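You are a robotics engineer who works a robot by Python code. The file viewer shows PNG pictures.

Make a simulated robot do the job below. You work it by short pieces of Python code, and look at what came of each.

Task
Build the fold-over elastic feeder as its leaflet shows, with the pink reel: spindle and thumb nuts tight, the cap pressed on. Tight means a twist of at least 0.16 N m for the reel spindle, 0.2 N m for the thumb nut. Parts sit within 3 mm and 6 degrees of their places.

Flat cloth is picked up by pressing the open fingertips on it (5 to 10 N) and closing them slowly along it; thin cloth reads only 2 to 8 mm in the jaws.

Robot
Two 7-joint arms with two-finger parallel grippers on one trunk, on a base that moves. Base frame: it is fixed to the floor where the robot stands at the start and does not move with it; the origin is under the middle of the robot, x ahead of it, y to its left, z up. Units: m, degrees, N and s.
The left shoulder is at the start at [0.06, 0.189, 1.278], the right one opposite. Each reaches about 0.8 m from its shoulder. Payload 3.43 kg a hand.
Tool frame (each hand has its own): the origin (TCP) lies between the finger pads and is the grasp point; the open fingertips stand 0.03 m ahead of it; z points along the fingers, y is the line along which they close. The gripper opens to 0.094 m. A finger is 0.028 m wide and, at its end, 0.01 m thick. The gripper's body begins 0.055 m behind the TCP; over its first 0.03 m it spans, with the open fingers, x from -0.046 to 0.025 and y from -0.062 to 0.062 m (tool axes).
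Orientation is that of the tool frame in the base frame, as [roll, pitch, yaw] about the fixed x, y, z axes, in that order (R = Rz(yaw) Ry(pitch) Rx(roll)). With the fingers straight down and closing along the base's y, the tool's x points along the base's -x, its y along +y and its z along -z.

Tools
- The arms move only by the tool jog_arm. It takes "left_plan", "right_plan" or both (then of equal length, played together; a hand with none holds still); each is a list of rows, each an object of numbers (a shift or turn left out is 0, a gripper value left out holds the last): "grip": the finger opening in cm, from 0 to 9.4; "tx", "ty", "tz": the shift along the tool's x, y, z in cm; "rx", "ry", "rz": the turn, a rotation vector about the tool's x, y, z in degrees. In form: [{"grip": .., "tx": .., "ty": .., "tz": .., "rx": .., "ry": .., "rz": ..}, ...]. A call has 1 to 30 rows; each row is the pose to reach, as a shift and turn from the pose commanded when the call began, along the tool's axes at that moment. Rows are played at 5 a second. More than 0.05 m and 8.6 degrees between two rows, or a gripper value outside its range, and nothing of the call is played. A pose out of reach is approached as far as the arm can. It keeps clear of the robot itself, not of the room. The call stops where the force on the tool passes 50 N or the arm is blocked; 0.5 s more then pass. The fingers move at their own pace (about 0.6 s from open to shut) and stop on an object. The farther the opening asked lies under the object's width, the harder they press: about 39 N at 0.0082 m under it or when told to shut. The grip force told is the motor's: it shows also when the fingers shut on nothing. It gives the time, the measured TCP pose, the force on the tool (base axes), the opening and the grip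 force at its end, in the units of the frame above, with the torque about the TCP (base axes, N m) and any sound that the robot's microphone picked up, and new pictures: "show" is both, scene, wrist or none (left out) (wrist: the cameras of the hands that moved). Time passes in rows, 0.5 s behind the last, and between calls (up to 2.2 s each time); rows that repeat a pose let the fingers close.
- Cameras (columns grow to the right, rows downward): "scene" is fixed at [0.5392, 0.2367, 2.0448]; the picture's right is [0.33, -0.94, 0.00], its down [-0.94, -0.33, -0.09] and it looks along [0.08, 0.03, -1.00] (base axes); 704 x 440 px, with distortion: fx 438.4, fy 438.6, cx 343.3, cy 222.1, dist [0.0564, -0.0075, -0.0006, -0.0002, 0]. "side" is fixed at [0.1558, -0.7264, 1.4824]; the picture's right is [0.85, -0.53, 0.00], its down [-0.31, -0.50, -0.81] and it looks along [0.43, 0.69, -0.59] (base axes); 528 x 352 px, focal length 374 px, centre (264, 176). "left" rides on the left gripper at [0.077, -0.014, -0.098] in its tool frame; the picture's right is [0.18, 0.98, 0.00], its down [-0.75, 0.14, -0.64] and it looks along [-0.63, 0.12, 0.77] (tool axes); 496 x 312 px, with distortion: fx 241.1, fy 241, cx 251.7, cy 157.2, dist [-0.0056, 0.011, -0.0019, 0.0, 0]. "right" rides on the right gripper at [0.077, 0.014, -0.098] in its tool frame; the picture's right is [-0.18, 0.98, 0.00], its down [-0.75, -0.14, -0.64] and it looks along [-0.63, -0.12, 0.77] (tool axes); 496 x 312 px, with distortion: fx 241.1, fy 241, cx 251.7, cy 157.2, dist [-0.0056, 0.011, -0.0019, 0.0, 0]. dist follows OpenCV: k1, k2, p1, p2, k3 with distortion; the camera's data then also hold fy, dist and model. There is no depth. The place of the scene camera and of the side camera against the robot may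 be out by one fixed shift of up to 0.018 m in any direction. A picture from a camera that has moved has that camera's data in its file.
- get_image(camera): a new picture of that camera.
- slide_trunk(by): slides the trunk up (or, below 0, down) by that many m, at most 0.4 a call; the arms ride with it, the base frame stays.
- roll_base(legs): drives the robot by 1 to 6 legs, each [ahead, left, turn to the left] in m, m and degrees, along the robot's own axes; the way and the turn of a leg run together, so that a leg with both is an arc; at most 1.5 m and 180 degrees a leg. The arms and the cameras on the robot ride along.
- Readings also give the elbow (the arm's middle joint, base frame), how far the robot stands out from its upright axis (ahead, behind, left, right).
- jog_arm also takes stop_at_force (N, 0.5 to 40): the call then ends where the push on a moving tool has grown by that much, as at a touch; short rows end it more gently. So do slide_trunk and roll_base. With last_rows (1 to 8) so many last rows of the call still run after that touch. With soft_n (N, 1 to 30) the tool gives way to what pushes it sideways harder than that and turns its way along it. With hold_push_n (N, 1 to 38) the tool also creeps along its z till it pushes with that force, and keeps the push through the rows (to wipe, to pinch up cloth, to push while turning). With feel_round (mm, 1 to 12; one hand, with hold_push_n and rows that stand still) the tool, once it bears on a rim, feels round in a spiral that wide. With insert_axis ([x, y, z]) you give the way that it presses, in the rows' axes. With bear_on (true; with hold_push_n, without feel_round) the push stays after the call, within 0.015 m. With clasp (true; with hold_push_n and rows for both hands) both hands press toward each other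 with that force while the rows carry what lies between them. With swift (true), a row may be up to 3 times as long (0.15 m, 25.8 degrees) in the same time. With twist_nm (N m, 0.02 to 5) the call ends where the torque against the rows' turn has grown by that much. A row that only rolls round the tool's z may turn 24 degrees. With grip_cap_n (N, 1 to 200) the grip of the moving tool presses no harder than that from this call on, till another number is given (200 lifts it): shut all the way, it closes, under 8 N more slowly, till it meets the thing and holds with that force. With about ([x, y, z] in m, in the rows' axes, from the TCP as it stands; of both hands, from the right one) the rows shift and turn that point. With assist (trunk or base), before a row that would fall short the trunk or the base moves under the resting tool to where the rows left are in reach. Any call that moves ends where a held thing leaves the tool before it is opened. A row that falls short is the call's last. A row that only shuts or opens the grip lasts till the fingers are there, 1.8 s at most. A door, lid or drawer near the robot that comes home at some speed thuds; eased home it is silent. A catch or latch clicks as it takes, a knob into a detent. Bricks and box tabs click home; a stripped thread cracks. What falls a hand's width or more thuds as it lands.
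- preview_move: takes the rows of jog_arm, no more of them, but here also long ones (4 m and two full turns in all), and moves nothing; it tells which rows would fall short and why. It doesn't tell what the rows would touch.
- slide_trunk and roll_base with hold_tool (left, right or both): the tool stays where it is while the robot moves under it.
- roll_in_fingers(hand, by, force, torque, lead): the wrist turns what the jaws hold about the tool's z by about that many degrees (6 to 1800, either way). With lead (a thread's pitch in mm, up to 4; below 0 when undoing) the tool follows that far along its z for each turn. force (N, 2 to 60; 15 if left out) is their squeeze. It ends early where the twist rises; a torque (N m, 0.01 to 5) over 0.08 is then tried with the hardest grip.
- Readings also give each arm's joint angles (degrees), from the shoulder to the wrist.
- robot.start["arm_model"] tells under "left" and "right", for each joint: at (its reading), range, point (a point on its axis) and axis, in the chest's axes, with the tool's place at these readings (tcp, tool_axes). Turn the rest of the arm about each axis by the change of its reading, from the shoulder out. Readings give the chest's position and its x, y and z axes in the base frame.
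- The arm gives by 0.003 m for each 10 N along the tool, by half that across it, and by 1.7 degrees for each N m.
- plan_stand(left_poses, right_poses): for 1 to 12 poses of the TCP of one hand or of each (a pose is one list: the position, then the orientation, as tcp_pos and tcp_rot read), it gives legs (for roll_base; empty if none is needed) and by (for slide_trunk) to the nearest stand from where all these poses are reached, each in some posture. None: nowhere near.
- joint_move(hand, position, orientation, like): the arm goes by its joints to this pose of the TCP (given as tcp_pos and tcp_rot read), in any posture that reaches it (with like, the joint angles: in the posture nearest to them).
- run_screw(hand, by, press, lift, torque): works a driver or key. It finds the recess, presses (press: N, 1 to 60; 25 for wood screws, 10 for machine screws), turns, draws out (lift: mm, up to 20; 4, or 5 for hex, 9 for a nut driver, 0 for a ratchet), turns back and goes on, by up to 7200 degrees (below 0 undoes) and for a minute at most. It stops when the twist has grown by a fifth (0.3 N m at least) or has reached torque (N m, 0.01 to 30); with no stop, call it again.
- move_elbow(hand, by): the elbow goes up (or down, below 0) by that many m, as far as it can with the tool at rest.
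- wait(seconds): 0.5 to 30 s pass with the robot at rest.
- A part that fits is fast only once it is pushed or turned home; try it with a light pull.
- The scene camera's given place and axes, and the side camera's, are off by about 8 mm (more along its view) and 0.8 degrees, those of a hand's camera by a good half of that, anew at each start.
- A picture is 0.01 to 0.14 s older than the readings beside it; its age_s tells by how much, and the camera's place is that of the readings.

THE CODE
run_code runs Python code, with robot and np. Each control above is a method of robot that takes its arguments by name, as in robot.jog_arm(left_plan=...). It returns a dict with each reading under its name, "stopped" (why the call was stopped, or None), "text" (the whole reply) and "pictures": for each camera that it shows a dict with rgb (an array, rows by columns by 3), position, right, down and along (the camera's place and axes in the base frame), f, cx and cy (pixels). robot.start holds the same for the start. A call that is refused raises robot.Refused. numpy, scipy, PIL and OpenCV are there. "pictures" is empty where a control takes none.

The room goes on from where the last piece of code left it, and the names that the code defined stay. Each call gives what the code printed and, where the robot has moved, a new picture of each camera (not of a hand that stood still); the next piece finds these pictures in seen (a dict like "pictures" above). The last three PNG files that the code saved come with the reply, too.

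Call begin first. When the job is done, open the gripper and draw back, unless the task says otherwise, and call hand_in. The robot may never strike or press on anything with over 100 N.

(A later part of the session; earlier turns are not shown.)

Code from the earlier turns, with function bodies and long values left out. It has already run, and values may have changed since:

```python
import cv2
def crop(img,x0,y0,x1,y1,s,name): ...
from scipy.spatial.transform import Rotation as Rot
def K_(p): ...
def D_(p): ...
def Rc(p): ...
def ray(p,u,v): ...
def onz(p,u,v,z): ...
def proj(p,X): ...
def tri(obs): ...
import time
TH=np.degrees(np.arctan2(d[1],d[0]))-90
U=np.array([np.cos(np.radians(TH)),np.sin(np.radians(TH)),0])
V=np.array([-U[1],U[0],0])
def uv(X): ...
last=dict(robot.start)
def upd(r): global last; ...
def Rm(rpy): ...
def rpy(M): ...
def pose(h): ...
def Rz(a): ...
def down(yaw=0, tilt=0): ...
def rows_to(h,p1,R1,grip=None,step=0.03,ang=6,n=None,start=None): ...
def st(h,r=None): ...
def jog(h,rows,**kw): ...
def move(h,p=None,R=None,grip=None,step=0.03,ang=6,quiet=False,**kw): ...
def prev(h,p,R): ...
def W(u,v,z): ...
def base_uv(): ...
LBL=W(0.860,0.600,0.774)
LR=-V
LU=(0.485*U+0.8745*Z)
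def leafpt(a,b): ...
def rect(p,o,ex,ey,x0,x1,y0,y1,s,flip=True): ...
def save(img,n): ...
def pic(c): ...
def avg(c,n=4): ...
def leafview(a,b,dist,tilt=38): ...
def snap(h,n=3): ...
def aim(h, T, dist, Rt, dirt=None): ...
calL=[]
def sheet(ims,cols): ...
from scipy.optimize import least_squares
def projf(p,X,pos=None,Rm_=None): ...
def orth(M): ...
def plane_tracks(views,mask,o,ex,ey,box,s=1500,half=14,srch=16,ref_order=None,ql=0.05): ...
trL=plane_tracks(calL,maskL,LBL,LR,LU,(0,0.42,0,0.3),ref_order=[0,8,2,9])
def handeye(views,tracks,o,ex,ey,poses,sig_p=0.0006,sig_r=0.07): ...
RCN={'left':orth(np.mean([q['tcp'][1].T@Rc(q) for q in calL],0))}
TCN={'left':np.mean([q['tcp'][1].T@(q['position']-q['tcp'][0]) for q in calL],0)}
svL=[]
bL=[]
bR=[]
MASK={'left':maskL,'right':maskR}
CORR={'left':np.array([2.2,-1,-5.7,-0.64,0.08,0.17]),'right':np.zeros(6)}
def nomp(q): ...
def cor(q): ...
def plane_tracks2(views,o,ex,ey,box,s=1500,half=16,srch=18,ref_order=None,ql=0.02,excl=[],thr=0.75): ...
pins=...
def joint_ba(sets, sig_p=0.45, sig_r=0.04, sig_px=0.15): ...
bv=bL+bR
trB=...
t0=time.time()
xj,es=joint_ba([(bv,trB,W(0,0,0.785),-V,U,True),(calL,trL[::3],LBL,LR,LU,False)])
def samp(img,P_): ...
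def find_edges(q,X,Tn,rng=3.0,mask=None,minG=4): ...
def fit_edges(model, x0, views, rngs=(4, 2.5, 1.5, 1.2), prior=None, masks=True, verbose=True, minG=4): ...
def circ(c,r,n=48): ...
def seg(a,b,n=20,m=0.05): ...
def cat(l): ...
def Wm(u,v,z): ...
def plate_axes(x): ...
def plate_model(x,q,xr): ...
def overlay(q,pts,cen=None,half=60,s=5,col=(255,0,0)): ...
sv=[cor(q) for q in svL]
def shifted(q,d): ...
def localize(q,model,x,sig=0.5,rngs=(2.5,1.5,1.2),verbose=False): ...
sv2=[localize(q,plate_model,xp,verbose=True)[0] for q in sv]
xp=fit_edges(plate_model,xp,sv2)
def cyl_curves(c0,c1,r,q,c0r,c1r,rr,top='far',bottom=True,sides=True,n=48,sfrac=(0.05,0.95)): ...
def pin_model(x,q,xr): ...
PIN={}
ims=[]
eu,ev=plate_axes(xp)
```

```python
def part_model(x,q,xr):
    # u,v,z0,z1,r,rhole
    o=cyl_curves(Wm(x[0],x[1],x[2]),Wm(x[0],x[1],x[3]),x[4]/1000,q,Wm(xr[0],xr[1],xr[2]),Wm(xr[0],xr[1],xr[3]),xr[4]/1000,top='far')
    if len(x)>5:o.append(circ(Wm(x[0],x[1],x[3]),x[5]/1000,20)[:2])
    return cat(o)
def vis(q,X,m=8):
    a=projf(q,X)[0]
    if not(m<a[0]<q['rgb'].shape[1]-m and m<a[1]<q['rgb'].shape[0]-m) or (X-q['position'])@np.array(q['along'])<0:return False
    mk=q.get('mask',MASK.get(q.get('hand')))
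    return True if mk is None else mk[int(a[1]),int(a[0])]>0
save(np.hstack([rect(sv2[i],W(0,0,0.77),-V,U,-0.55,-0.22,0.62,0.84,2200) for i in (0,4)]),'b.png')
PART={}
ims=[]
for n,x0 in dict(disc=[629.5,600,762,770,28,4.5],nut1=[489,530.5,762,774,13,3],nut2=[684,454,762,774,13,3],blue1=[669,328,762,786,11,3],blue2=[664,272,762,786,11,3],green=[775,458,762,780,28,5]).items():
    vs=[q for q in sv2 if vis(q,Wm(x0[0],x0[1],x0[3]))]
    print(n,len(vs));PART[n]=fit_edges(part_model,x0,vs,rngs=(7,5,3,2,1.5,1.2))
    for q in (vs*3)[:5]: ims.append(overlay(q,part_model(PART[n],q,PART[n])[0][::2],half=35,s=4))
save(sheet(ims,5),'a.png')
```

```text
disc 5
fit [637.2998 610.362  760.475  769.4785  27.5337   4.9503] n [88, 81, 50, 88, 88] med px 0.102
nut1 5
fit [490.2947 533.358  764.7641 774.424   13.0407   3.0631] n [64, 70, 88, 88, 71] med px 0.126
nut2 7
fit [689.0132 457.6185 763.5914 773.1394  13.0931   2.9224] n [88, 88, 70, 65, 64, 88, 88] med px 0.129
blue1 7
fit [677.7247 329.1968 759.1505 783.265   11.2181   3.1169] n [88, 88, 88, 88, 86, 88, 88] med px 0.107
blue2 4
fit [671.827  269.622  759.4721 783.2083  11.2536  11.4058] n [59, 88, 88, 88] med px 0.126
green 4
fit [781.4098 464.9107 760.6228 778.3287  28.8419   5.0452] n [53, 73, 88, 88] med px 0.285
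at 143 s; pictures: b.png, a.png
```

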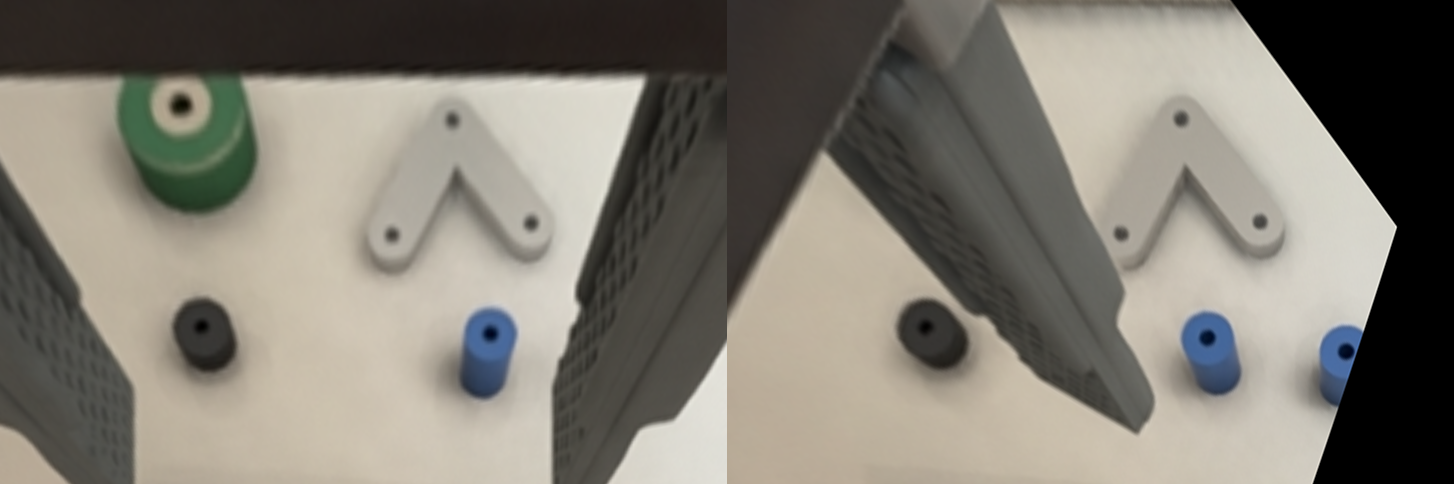

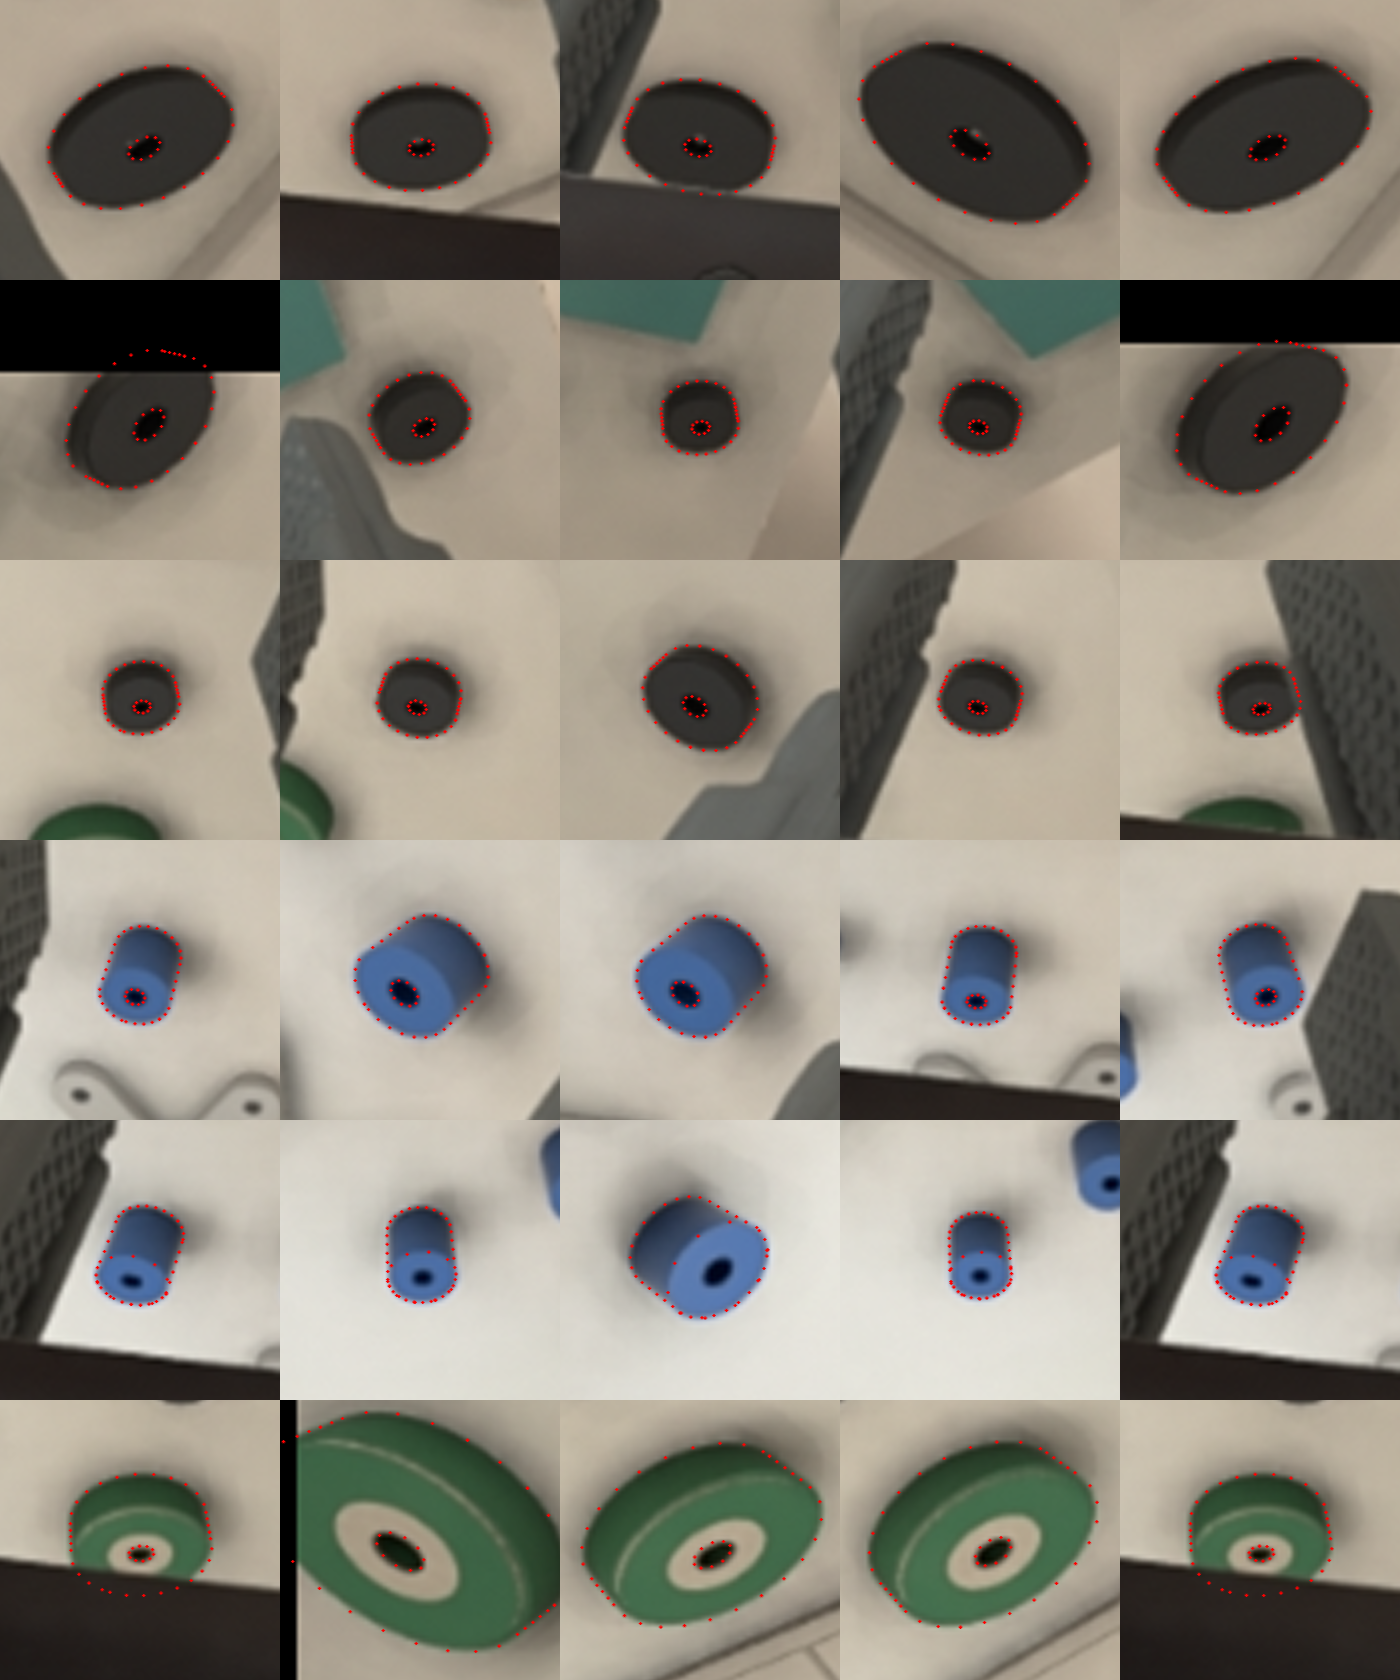

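```python
ZT=0.760
allv=[cor(q) for q in calL+svL+bL+bR]
def spindle_model(x,q,xr):
    # u,v,z0,z1,r,ztop,rrod
    o=cyl_curves(Wm(x[0],x[1],x[2]),Wm(x[0],x[1],x[3]),x[4]/1000,q,Wm(xr[0],xr[1],xr[2]),Wm(xr[0],xr[1],xr[3]),xr[4]/1000,top='all')
    o+=cyl_curves(Wm(x[0],x[1],x[3]),Wm(x[0],x[1],x[5]),x[6]/1000,q,Wm(xr[0],xr[1],xr[3]),Wm(xr[0],xr[1],xr[5]),xr[6]/1000,top='far',bottom=False,n=16,sfrac=(0.3,0.97))
    return cat(o)
c=[cor(q) for q in calL]
Xb,e=tri([(c[0],38,18),(c[2],1019-992,85),(c[7],633-496,693-624),(c[8],1062-992,697-624),(c[10],588-496,972-936)]);print(uv(Xb),e)
Xt,e=tri([(c[0],33,63),(c[2],1020-992,125),(c[7],632-496,727-624),(c[8],1047-992,725-624),(c[10],584-496,1004-936)]);print(uv(Xt),e)
x0=[uv(Xb)[0]*1000,uv(Xb)[1]*1000,760,772,14,uv(Xt)[2]*1000,4]
vs=[q for q in allv if vis(q,Xb,15) and vis(q,Xt,5)];print(len(vs))
PART['spindle']=fit_edges(spindle_model,x0,vs,rngs=(4,3,2,1.5))
ims=[overlay(q,spindle_model(PART['spindle'],q,PART['spindle'])[0][::2],half=35,s=4) for q in (vs*2)[:10]]
for n,x0 in dict(pink=[817,105,760,778,28,5],cap=[715,98,760,774,8]).items():
    vs=[q for q in allv if vis(q,Wm(x0[0],x0[1],x0[3]),22)]
    print(n,len(vs));PART[n]=fit_edges(part_model,x0,vs,rngs=(7,5,3,2,1.5,1.2))
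    for q in (vs*3)[:5]: ims.append(overlay(q,part_model(PART[n],q,PART[n])[0][::2],half=35,s=4))
save(sheet(ims,5),'a.png')
s=PART['spindle']
print(robot.plan_stand(left_poses=[list(Wm(s[0],s[1],z))+list(rpy(down(TH))) for z in (792,900)])['text'])
```

```text
[0.9518 0.0478 0.7584] [0.0044, 0.0015, 0.0027, 0.0034, 0.0014]
[0.9521 0.0519 0.8259] [0.002, 0.002, 0.0009, 0.0004, 0.0012]
6
fit [950.1756  51.6546 758.0658 770.6311  14.1045 826.1126   4.6063] n [114, 114, 117, 117, 95, 71] med px 0.404
pink 2
fit [817.1648 106.3553 761.673  779.3486  28.575    4.8003] n [88, 48] med px 0.254
cap 4
fit [715.4398  97.979  760.8538 774.4013   8.9837] n [68, 68, 68, 68] med px 0.261
legs: [[0.225, 0.0, 0.0]]
by: -0.2
at 143 s; pictures: scene, side, a.png
```

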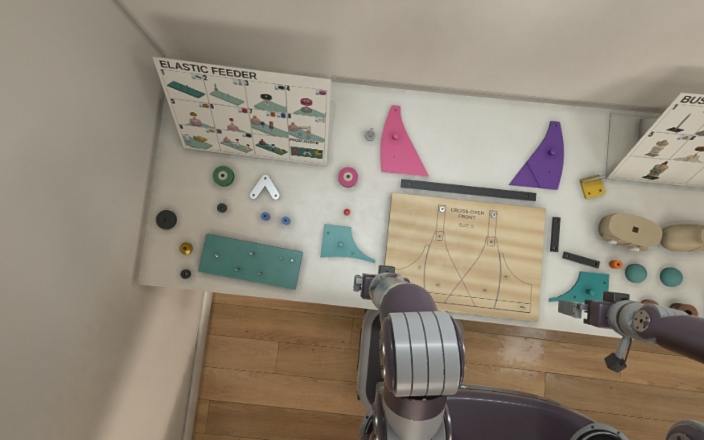

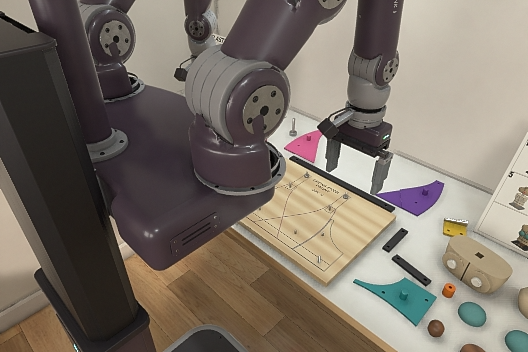

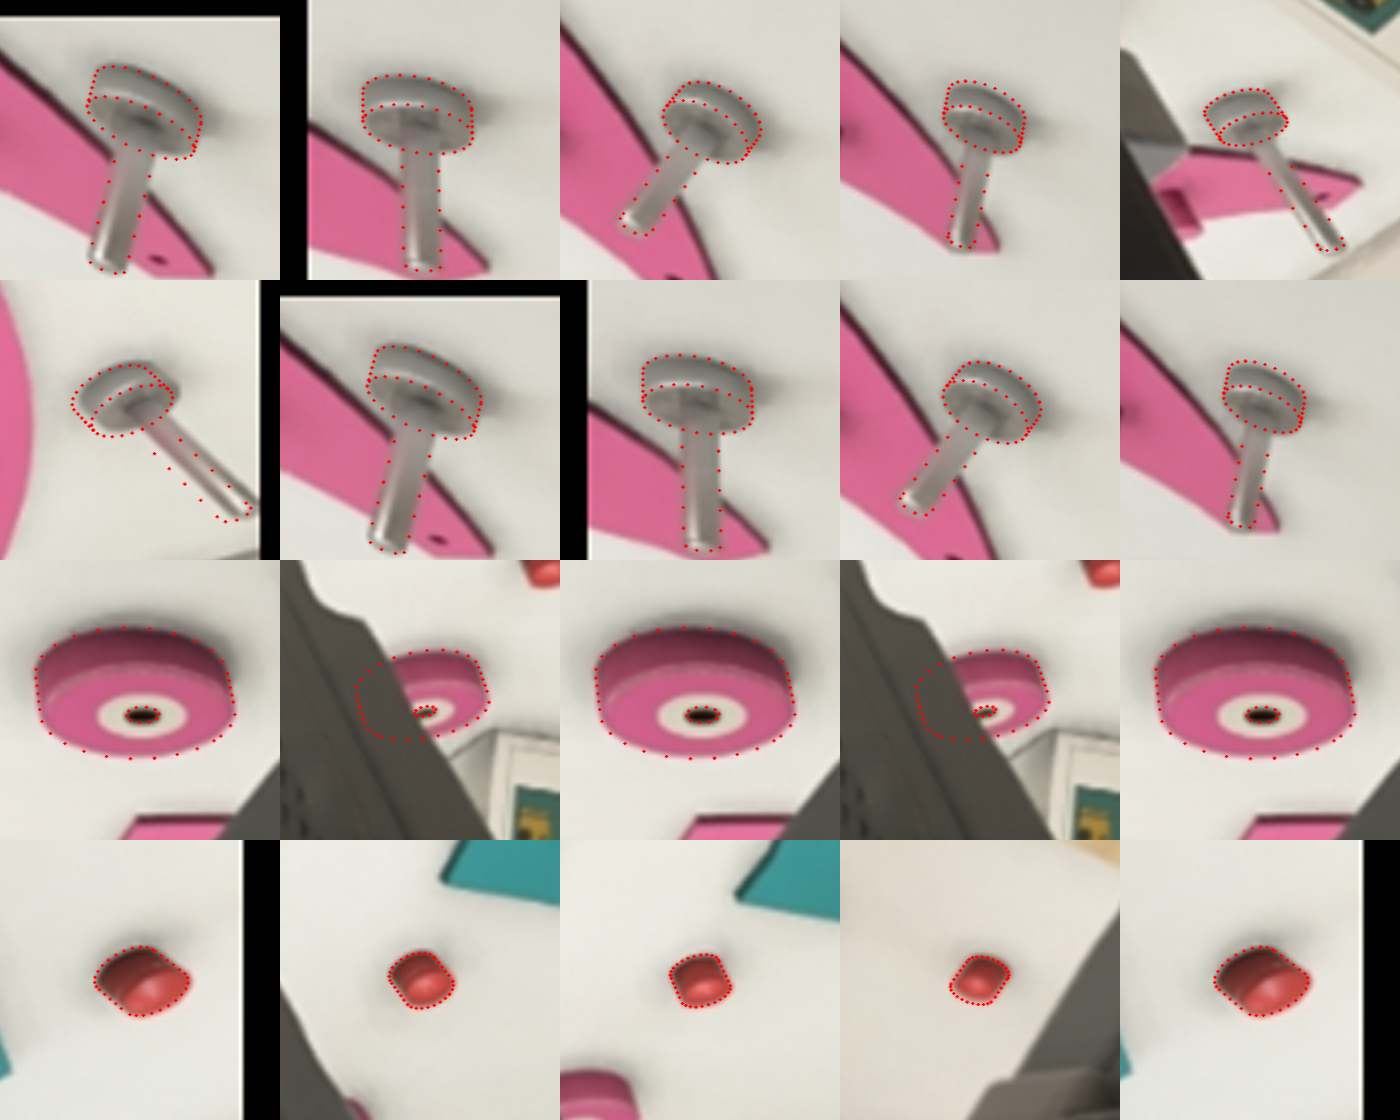

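```python
r=move('right',W(0.56,-0.45,1.10),down(TH))
r=move('left',W(0.57,0.0,1.10),down(TH))
(bu,bv),hd=base_uv()
r=upd(robot.roll_base(legs=[[0.40-bu,-0.135-bv,TH-hd]]));print(base_uv(),r['stopped'])
r=upd(robot.slide_trunk(by=-0.15));print(r['text'])
s=PART['spindle']
for z in (900,792): prev('left',Wm(s[0],s[1],z),down(TH+90))
```

```text
right pos [ 0.6512 -0.3059  1.0997] uv [ 0.5615 -0.4499  1.0997] rot [-179.8, 0.1, -166.4] F [0.2, 0.6, 0.2] T [0.02, -0.03, -0.05] w 0.0941 g 0.0 J [7.6, 35.0, -15.5, 141.6, -0.4, 18.6, -7.0] stop None
  err mm [-1.4105 -0.4879  0.3   ] deg [ 0.17  0.14 -0.06]
left pos [0.5534 0.1325 1.1001] uv [ 0.569  -0.0007  1.1001] rot [179.9, 0.4, -166.6] F [0.1, -0.2, 0.1] T [0.04, 0.03, 0.02] w 0.094 g 0.0 J [5.9, 37.4, -18.4, 141.4, -0.2, 19.1, -6.1] stop None
  err mm [ 0.7587  0.947  -0.1   ] deg [-0.19  0.37  0.14]
(array([ 0.4032, -0.1337]), 13.1) None
t: 151.3
left_tcp_pos: [0.7283, 0.2626, 0.9498]
left_tcp_rot: [179.9, 0.2, -167.0]
left_wrist_force: [0.8, -0.4, -1.4]
left_torque: [-0.02, 0.0, 0.04]
left_gripper_width: 0.094
left_grasp_force: 0.1
left_joint angles: [5.9, 37.8, -18.4, 141.1, -0.2, 19.2, -6.1]
left_elbow: [0.611, 0.2205, 1.3955]
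right_tcp_pos: [0.8236, -0.1766, 0.95]
right_tcp_rot: [-180.0, 0.0, -166.9]
right_wrist_force: [-0.2, 0.2, 1.1]
right_torque: [0.02, -0.01, -0.01]
right_gripper_width: 0.0941
right_grasp_force: 0.0
right_joint angles: [7.7, 37.0, -18.6, 142.8, 0.0, 18.7, -7.5]
right_elbow: [0.7052, -0.1877, 1.4002]
trunk travel left (down, up): [-0.706, 0.284]
robot x, y, heading: [0.4232, -0.0357, 13.1]
stands out: [0.413, 0.254, 0.282, 0.291]
chest position: [0.4246, -0.0361, 1.1356]
chest axes: [[0.9732, 0.23, -0.0015], [-0.23, 0.9732, 0.0], [0.0015, 0.0003, 1.0]]
every row is in reach
every row is in reach
at 151 s; pictures: scene, right, left, side
```

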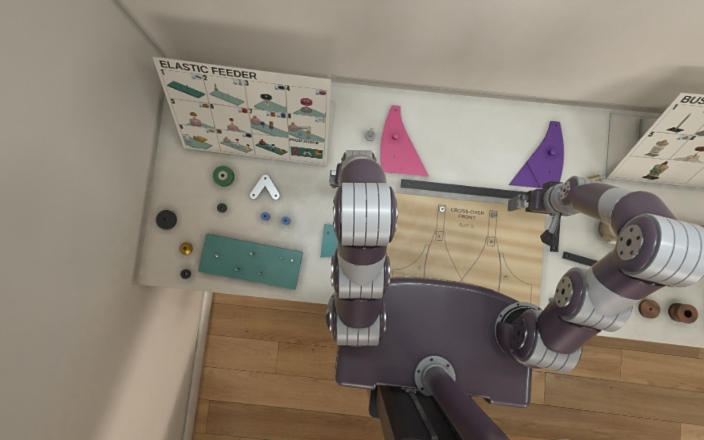

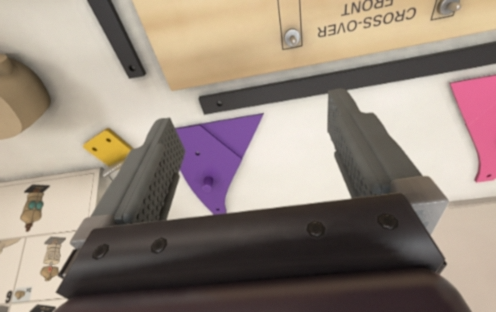

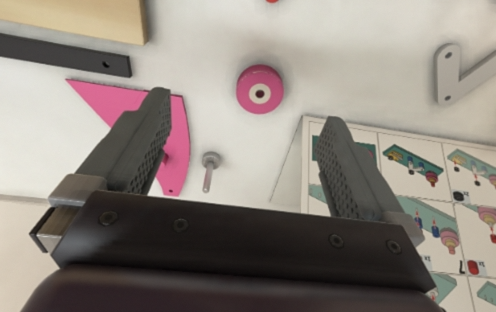

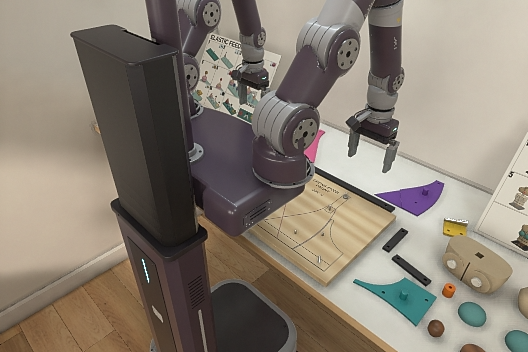

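```python
def settle(t=0.5): return upd(robot.wait(seconds=t))
def look(h,n=3,wait=True):
    if wait: settle()
    return cor(snap(h,n))
spv=[look('left')]
r=move('left',W(0.88,0.06,0.90),down(TH));spv.append(look('left'))
r=move('left',W(0.88,0.06,0.82),down(TH),grip=0);settle(1.0);qc=look('left');st('left')
r=move('left',W(0.88,0.06,0.80),down(TH));settle();st('left')
r=jog('left',[dict(tz=0.1*i) for i in range(1,17)],stop_at_force=3);print(r['text'])
settle();st('left')
r=move('left',W(0.88,0.06,0.86),down(TH))
save(qc['rgb'],'a.png')
```

```text
left pos [0.8418 0.2637 0.9012] uv [0.8801 0.0593 0.9012] rot [179.8, 0.0, -166.6] F [-0.8, 0.9, 0.2] T [0.02, 0.01, 0.0] w 0.094 g 0.0 J [1.0, 56.3, -18.9, 114.3, -0.4, 28.4, -0.5] stop None
  err mm [-0.3037  0.6559 -1.2   ] deg [-0.19 -0.05  0.14]
left pos [0.8422 0.265  0.8182] uv [0.8808 0.0605 0.8182] rot [-179.9, 0.1, -166.6] F [0.4, 0.3, -0.9] T [0.02, 0.01, -0.01] w 0.0 g 30.2 J [1.1, 66.6, -14.6, 108.6, 0.3, 19.3, -1.3] stop None
  err mm [-0.7037 -0.6441  1.8   ] deg [0.07 0.12 0.14]
left pos [0.8422 0.2648 0.818 ] uv [0.8808 0.0603 0.818 ] rot [-179.9, 0.2, -166.6] F [0.4, -0.2, 0.7] T [-0.04, 0.05, 0.03] w 0.0 g 30.6 J [1.1, 66.6, -14.6, 108.7, 0.3, 19.1, -1.3] stop None
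left pos [0.8424 0.2648 0.7996] uv [0.881  0.0602 0.7996] rot [-179.9, 0.0, -166.2] F [-0.1, -0.5, 0.1] T [0.0, -0.01, -0.01] w 0.0 g 30.3 J [1.0, 69.2, -13.7, 106.8, 0.3, 17.7, -0.7] stop None
  err mm [-0.9037 -0.4441  0.4   ] deg [ 0.1   0.02 -0.26]
left pos [0.842  0.2646 0.7996] uv [0.8805 0.0601 0.7996] rot [-179.9, 0.0, -166.2] F [-0.5, 0.3, 0.3] T [-0.02, -0.01, 0.01] w 0.0 g 30.8 J [1.0, 69.2, -13.7, 106.8, 0.3, 17.6, -0.7] stop None
STOPPED stopped in row 13 (left hand): the force on the tool changed by as much as was asked; the commanded pose now lies on the row's line, as far along as the tool got
t: 161.3
left_tcp_pos: [0.8418, 0.2646, 0.7894]
left_tcp_rot: [-179.9, 0.0, -166.2]
left_wrist_force: [0.0, 0.1, 0.3]
left_torque: [-0.02, -0.01, 0.03]
left_gripper_width: 0.0
left_grasp_force: 30.2
left_joint angles: [1.1, 70.5, -13.3, 105.6, 0.3, 17.0, -0.7]
left_elbow: [0.7315, 0.2362, 1.246]
right_tcp_pos: [0.8236, -0.1767, 0.9496]
right_tcp_rot: [-180.0, 0.0, -166.9]
right_wrist_force: [-0.2, -0.5, 0.1]
right_torque: [-0.02, 0.0, 0.03]
right_gripper_width: 0.0941
right_grasp_force: 0.1
right_joint angles: [7.7, 37.0, -18.5, 143.0, 0.0, 18.5, -7.5]
right_elbow: [0.7037, -0.1893, 1.4006]
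left joints allow a turn about the tool's z of: [170.0, -170.0]
trunk travel left (down, up): [-0.707, 0.283]
robot x, y, heading: [0.4232, -0.0357, 13.1]
stands out: [0.523, 0.254, 0.255, 0.291]
chest position: [0.4259, -0.0344, 1.1353]
chest axes: [[0.9732, 0.23, -0.002], [-0.23, 0.9732, 0.0001], [0.0019, 0.0004, 1.0]]
stopped in row 13 (left hand): the force on the tool changed by as much as was asked; the commanded pose now lies on the row's line, as far along as the tool got
left pos [0.8419 0.2646 0.7894] uv [0.8804 0.0601 0.7894] rot [-179.9, 0.0, -166.2] F [0.3, -0.1, -0.3] T [0.0, 0.03, -0.02] w 0.0 g 30.5 J [1.1, 70.5, -13.3, 105.6, 0.3, 17.0, -0.8] stop None
left pos [0.842  0.2645 0.8606] uv [0.8805 0.06   0.8606] rot [-179.9, 0.0, -166.5] F [0.2, 0.1, -0.5] T [-0.03, 0.01, 0.03] w 0.0 g 30.5 J [1.1, 59.9, -14.4, 111.1, 0.2, 23.3, -1.2] stop None
  err mm [-0.5037 -0.1441 -0.6   ] deg [0.1  0.02 0.04]
at 163 s; pictures: scene, left, side, a.png
```

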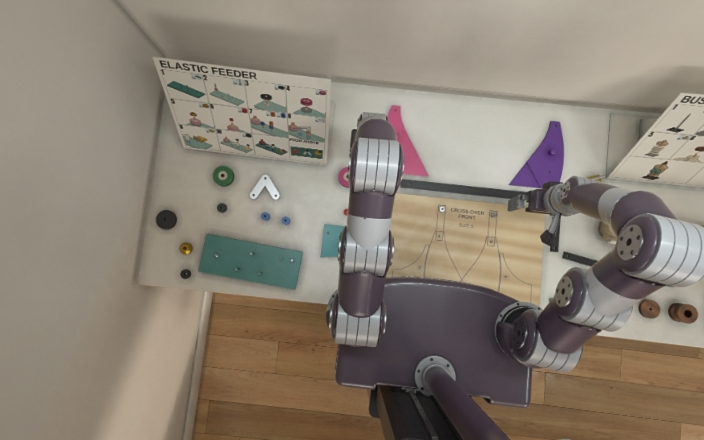

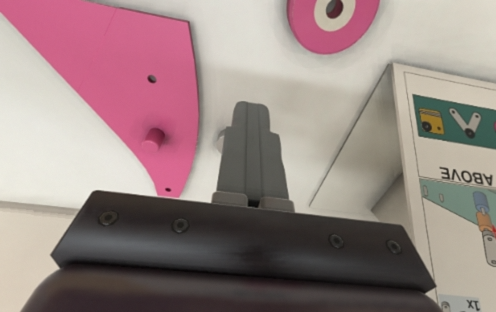

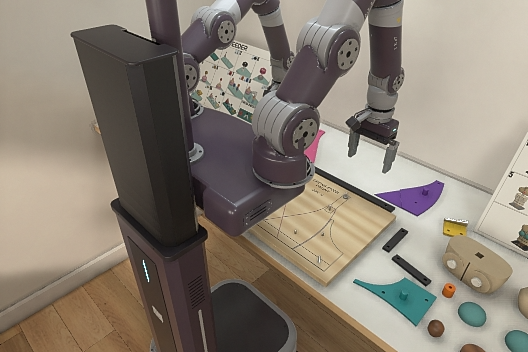

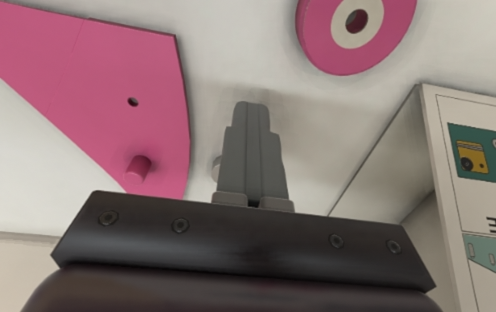

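```python
s=PART['spindle']
r=move('left',W(0.89,0.05,0.89),down(TH),grip=9.4);settle();spv.append(look('left'))
r=move('left',W(0.93,0.03,0.89),down(TH+50));spv.append(look('left'))
r=move('left',Wm(s[0],s[1]-15,885),down(TH+90));spv.append(look('left'))
vs=[q for q in spv if vis(q,Wm(s[0],s[1],770),10)];print(len(vs))
s=fit_edges(spindle_model,s,vs,rngs=(6,4,3,2,1.5));PART['spindle']=s
save(sheet([overlay(q,spindle_model(s,q,s)[0][::2],half=45,s=4) for q in vs],4),'a.png')
```

```text
left pos [0.8541 0.2572 0.8887] uv [0.8906 0.0501 0.8887] rot [-180.0, 0.0, -166.5] F [-0.7, -0.3, -0.4] T [-0.03, -0.04, 0.0] w 0.094 g 0.0 J [-0.4, 57.1, -15.6, 110.0, 0.0, 28.3, 0.5] stop None
  err mm [-0.5405 -0.225   1.3   ] deg [0.   0.   0.04]
left pos [0.8971 0.2453 0.8922] uv [0.9296 0.0285 0.8922] rot [179.6, 0.0, -116.5] F [0.0, 0.9, 0.0] T [-0.02, 0.04, -0.01] w 0.094 g 0.1 J [-3.0, 61.7, -15.9, 98.1, -0.4, 36.3, 53.5] stop None
  err mm [ 0.0302  1.5955 -2.2   ] deg [-0.18 -0.36  0.04]
left pos [0.9143 0.2593 0.8843] uv [0.9496 0.038  0.8843] rot [-179.8, 0.0, -76.1] F [0.1, 0.3, 0.8] T [0.01, -0.04, -0.01] w 0.094 g 0.0 J [-1.7, 64.6, -15.2, 91.7, 0.0, 38.5, 92.3] stop None
  err mm [ 0.8871 -1.2114  0.7   ] deg [-0.05  0.19 -0.36]
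5
fit [947.3368  53.4196 770.9832 771.1455  14.3279 827.8468   4.8455] n [114, 113, 98, 110, 112] med px 0.375
at 170 s; pictures: scene, left, side, a.png
```

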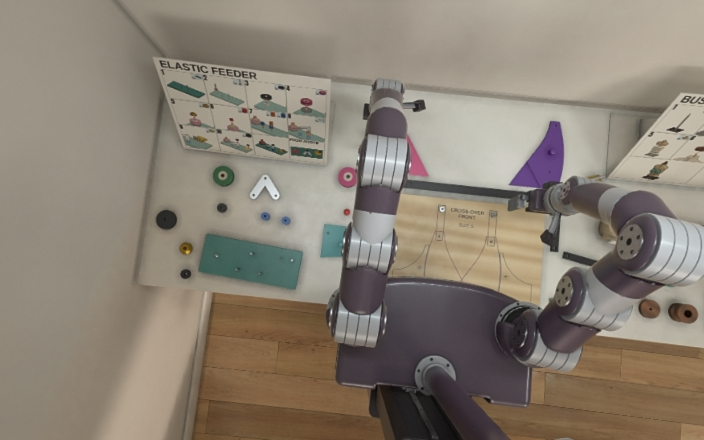

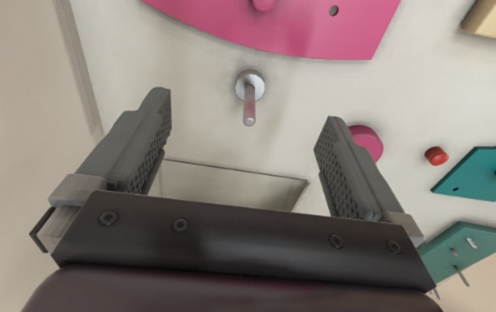

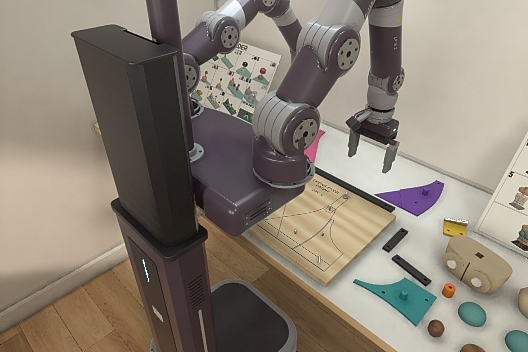

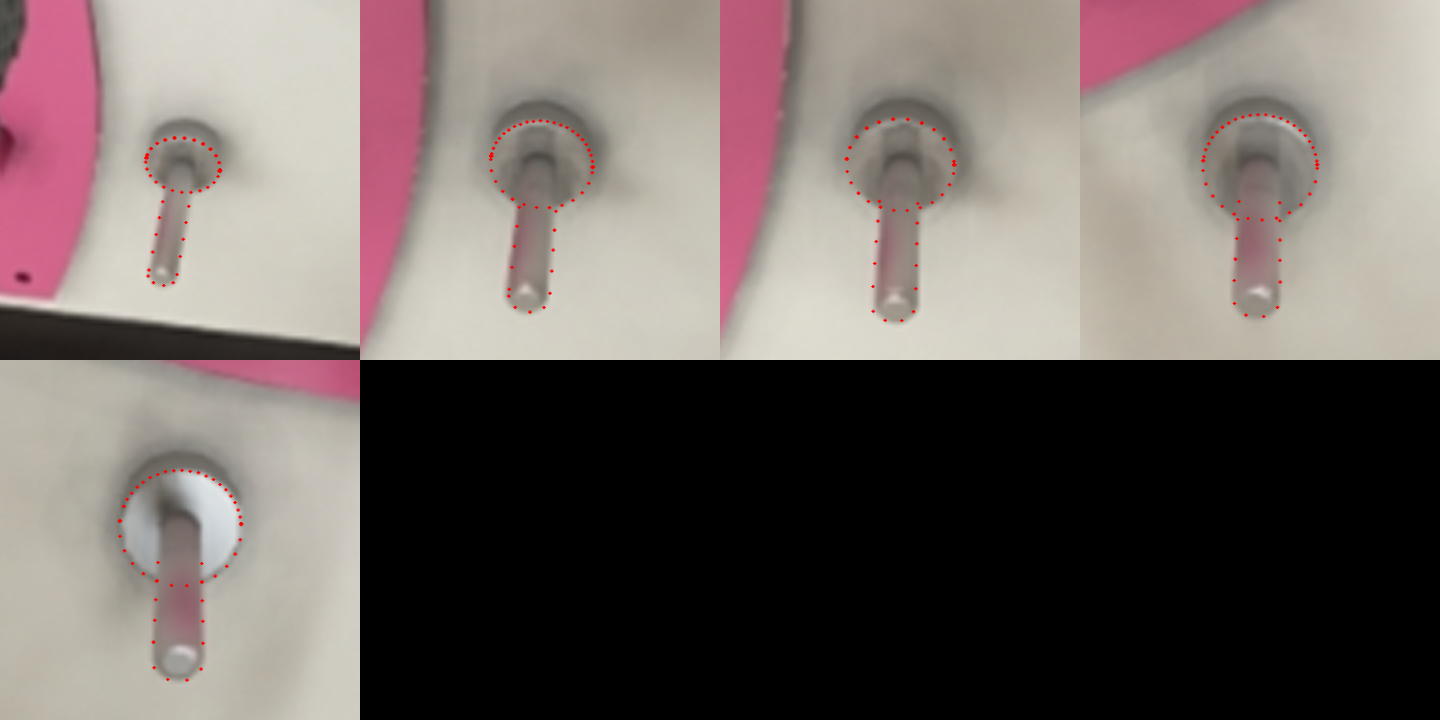

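```python
def cam_in_tool(h):
    c=CORR[h];return TCN[h]+RCN[h]@c[:3]/1000,RCN[h]@Rot.from_rotvec(c[3:],degrees=True).as_matrix()
def tool_of(q):
    t,Rr=cam_in_tool(q['hand']);Rt=Rc(q)@Rr.T;return q['position']-Rt@t,Rt
def toolview(q):
    t,Rr=cam_in_tool(q['hand']);o=dict(q);o['position']=t;o['right'],o['down'],o['along']=Rr.T;return o
def goto(h,q,p,R=None,grip=None,step=0.01,ang=6,hold=0,**kw):
    # relative move measured from the tool pose that the picture q gives
    p0,R0=tool_of(q) if q is not None else pose(h)
    rows=rows_to(h,p,R,grip,step,ang,start=(p0,R0));rows+=[rows[-1]]*hold
    return jog(h,rows,**kw)
big=1e3
s[2]=759.5;s[3]=771.5
s=fit_edges(spindle_model,s,vs,rngs=(2,1.5),prior=[big,big,.05,big,big,big,big]);PART['spindle']=s
r=goto('left',spv[-1],Wm(s[0],s[1],835),down(TH+90),grip=5.0)
q=look('left');print(uv(tool_of(q)[0]))
s2=fit_edges(spindle_model,s,[q],rngs=(3,2,1.5),prior=[big,big,.05,.05,.05,1,.1])
save(overlay(q,spindle_model(s2,q,s2)[0][::2],half=80,s=4),'a.png')
```

```text
fit [947.4371  53.3623 759.499  771.0826  14.325  827.7732   4.857 ] n [115, 114, 105, 109, 111] med px 0.308
[0.9465 0.0533 0.8349]
fit [947.22    53.3912 759.479  771.1088  14.3604 827.4979   4.9056] n [105] med px 0.267
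at 172 s; pictures: scene, left, side, a.png
```

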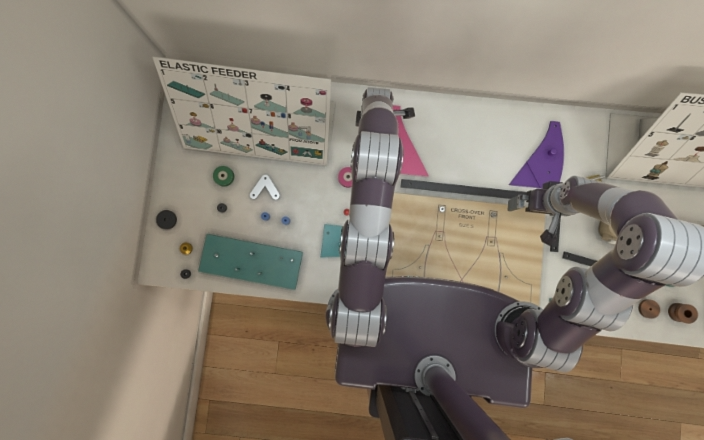

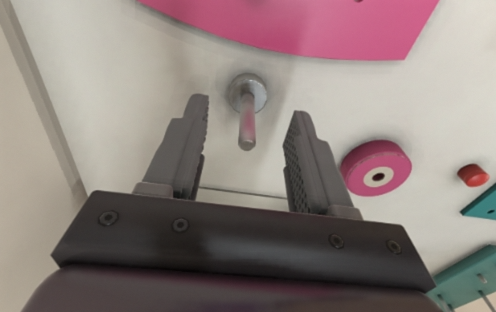

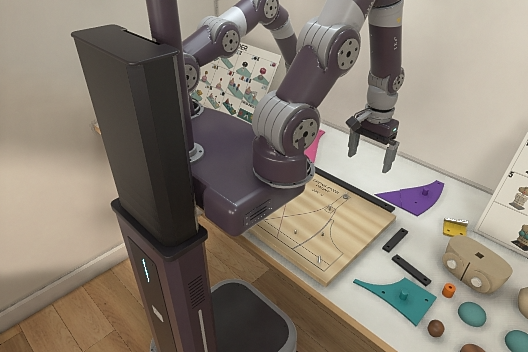

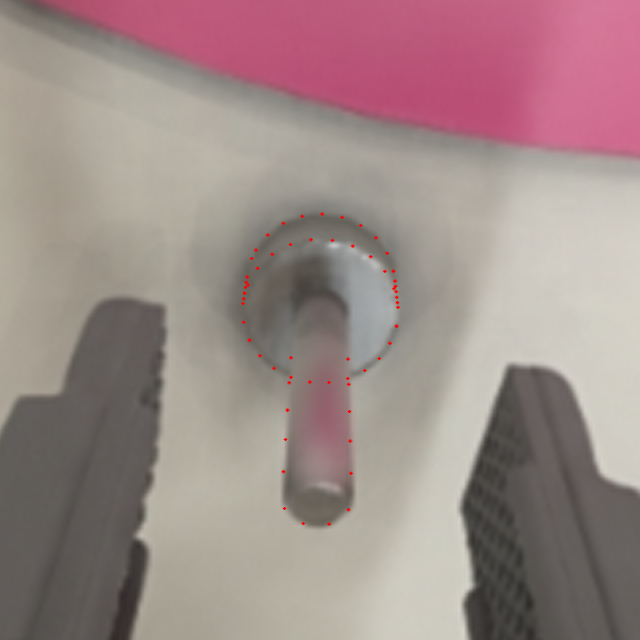

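```python
r=goto('left',q,Wm(s2[0],s2[1],791.7),down(TH+90),stop_at_force=6);st('left')
q0=look('left');print(uv(tool_of(q0)[0]))
r=jog('left',[dict(grip=3.4)]*2);r=jog('left',[dict(grip=0)]*4);st('left')
q1=look('left')
r=jog('left',[dict(tz=-0.5*i) for i in range(1,5)]+[dict(tz=-2-2*i) for i in range(1,5)]);st('left')
q2=look('left')
def tool_spindle(x,q,xr):
    # x,y,z of the foot's underside in the tool frame, lean about x and y
    def cs(x):
        ax=Rot.from_rotvec([x[3],x[4],0],degrees=True).apply([0,0,-1.]);c=np.array(x[:3])/1000;return c,ax
    c,ax=cs(x);cr,axr=cs(xr)
    return cat(cyl3(c,ax,0,0.0117,0.0142,q,cr,top='all')+cyl3(c,ax,0.0117,0.068,0.0047,q,cr,top='far',bottom=False,sfrac=(0.3,0.97),n=16))
def cyl3(c,ax,h0,h1,r,q,cr,top='far',bottom=True,sides=True,n=48,sfrac=(0.05,0.95)):
    ax0=np.array([0,0,np.sign(ax[2])]);cr_=np.cross(ax0,ax);Rl=Rot.from_rotvec(cr_).as_matrix()
    o=cyl_curves(ax0*h0,ax0*h1,r,{'position':q['position']-cr},ax0*h0,ax0*h1,r,top,bottom,sides,n,sfrac)
    return [(X@Rl.T+c,T@Rl.T) for X,T in o]
ims=[]
for qq in(q0,q1,q2):
    tq=toolview(qq);x=fit_edges(tool_spindle,[0,0,32,0,0],[tq],rngs=(4,3,2,1.5),prior=[big,big,.3,big,big]);ims.append(overlay(tq,tool_spindle(x,tq,x)[0][::2],half=60,s=4))
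save(sheet(ims,3),'a.png')
```

```text
left pos [0.9098 0.2751 0.791 ] uv [0.9489 0.0545 0.791 ] rot [179.9, -0.3, -76.4] F [0.1, -0.3, -0.3] T [0.03, 0.03, -0.01] w 0.0499 g 0.1 J [0.3, 75.7, -11.3, 84.4, 0.6, 31.2, 89.5] stop None
[0.9479 0.0542 0.7917]
left pos [0.91   0.2746 0.7913] uv [0.949  0.0539 0.7913] rot [179.8, 0.1, -76.5] F [-0.1, 1.7, 0.3] T [-0.03, -0.03, -0.01] w 0.027 g 39.3 J [0.1, 75.7, -11.3, 84.3, -0.4, 31.4, 90.6] stop None
left pos [0.9095 0.2742 0.8926] uv [0.9484 0.0536 0.8926] rot [179.8, 0.1, -76.5] F [1.2, -0.6, -0.6] T [0.0, 0.01, 0.01] w 0.027 g 38.6 J [0.1, 62.2, -12.8, 91.1, -0.3, 39.6, 90.5] stop None
fit [ 1.8558 -0.0074 30.1766  0.7701  2.1875] n [94] med px 0.305
fit [ 1.4868  0.1824 30.629   0.7068  3.3894] n [89] med px 0.371
fit [ 2.5746  0.3787 28.8744  0.0571  3.4709] n [95] med px 0.559
at 180 s; pictures: scene, left, side, a.png
```

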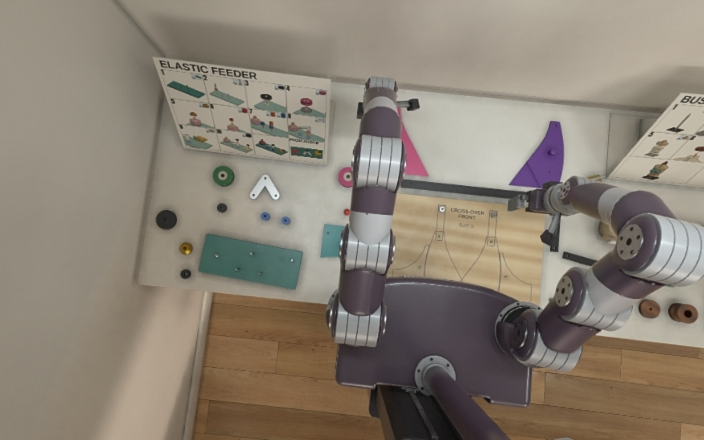

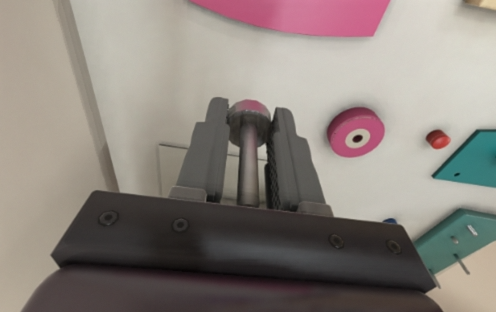

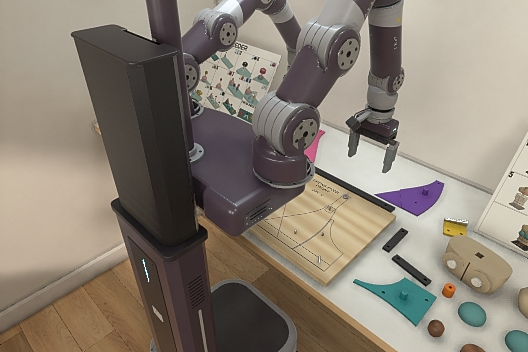

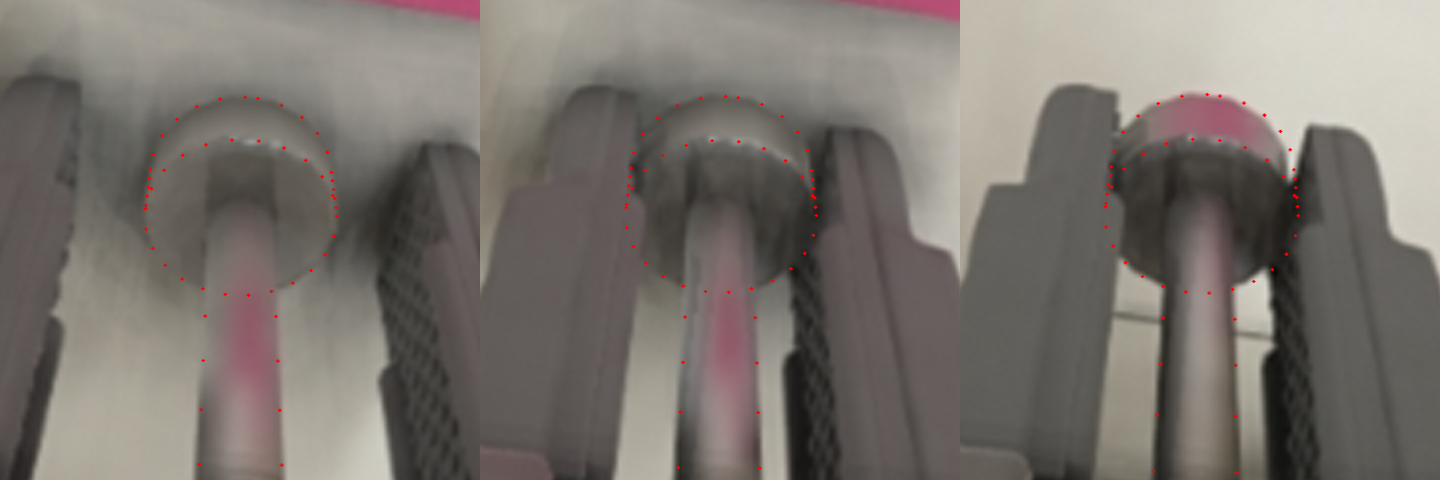

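```python
for qq in(q0,q1,q2):
    tq=toolview(qq);xh=fit_edges(tool_spindle,[0,0,32.2,0,0],[tq],rngs=(3,2,1.5),prior=[big,big,.01,.01,.01])
r=move('left',W(0.85,0.05,0.94),down(TH+60))
r=move('right',W(0.82,-0.34,0.96),down(TH))
def drive(u,v,first='u'):
    (bu,bv),hd=base_uv();e=Rz(TH-hd)[:2,:2]
    if first=='u': legs=[list(e@[u-bu,0])+[0.],list(e@[0,v-bv])+[0.]]
    elif first=='v': legs=[list(e@[0,v-bv])+[0.],list(e@[u-bu,0])+[0.]]
    else: legs=[list(e@[u-bu,v-bv])+[0.]]
    legs=[[float(a) for a in l] for l in legs if np.hypot(l[0],l[1])>0.01]
    r=upd(robot.roll_base(legs=legs));print('base',base_uv(),r['stopped'],last['stands out']);st('left');st('right');return r
r=drive(0.10,0.26)
```

```text
fit [ 0.4605  0.3427 32.1982  0.0029 -0.0002] n [94] med px 0.444
fit [ 0.1787  0.4811 32.1991 -0.0004  0.0005] n [93] med px 0.378
fit [ 0.2135  0.39   32.1992  0.0002 -0.    ] n [97] med px 0.363
left pos [0.8152 0.2494 0.9387] uv [0.8509 0.0516 0.9387] rot [-179.5, -0.1, -106.4] F [0.9, 0.8, -0.9] T [0.0, 0.02, 0.03] w 0.027 g 38.2 J [-0.2, 41.7, -7.8, 117.6, 0.6, 28.0, 60.0] stop None
  err mm [-0.5288 -1.7897  1.3   ] deg [ 0.24  0.45 -0.06]
right pos [ 0.8773 -0.1385  0.9603] uv [ 0.8205 -0.34    0.9603] rot [-179.8, -0.3, -166.4] F [-0.1, 0.3, -0.1] T [0.0, 0.0, 0.01] w 0.0941 g 0.1 J [2.3, 42.2, -20.3, 129.6, -0.4, 28.7, -2.3] stop None
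  err mm [-0.4892 -0.0745 -0.3   ] deg [ 0.26 -0.24 -0.06]
base (array([0.1061, 0.2605]), 12.5) None [0.5, 0.236, 0.256, 0.268]
left pos [0.4349 0.5559 0.9392] uv [0.553  0.4386 0.9392] rot [-179.9, 0.2, -107.0] F [0.3, 0.0, -0.4] T [0.0, 0.03, -0.02] w 0.027 g 38.9 J [-0.4, 41.7, -7.8, 117.5, 0.0, 28.3, 60.8] stop None
right pos [0.4927 0.1678 0.9596] uv [0.5183 0.0478 0.9596] rot [180.0, -0.2, -167.1] F [-0.7, 0.1, -0.2] T [0.0, 0.0, -0.01] w 0.0941 g 0.0 J [2.4, 42.2, -20.3, 129.6, -0.3, 28.6, -2.5] stop None
at 186 s; pictures: scene, right, left, side
```

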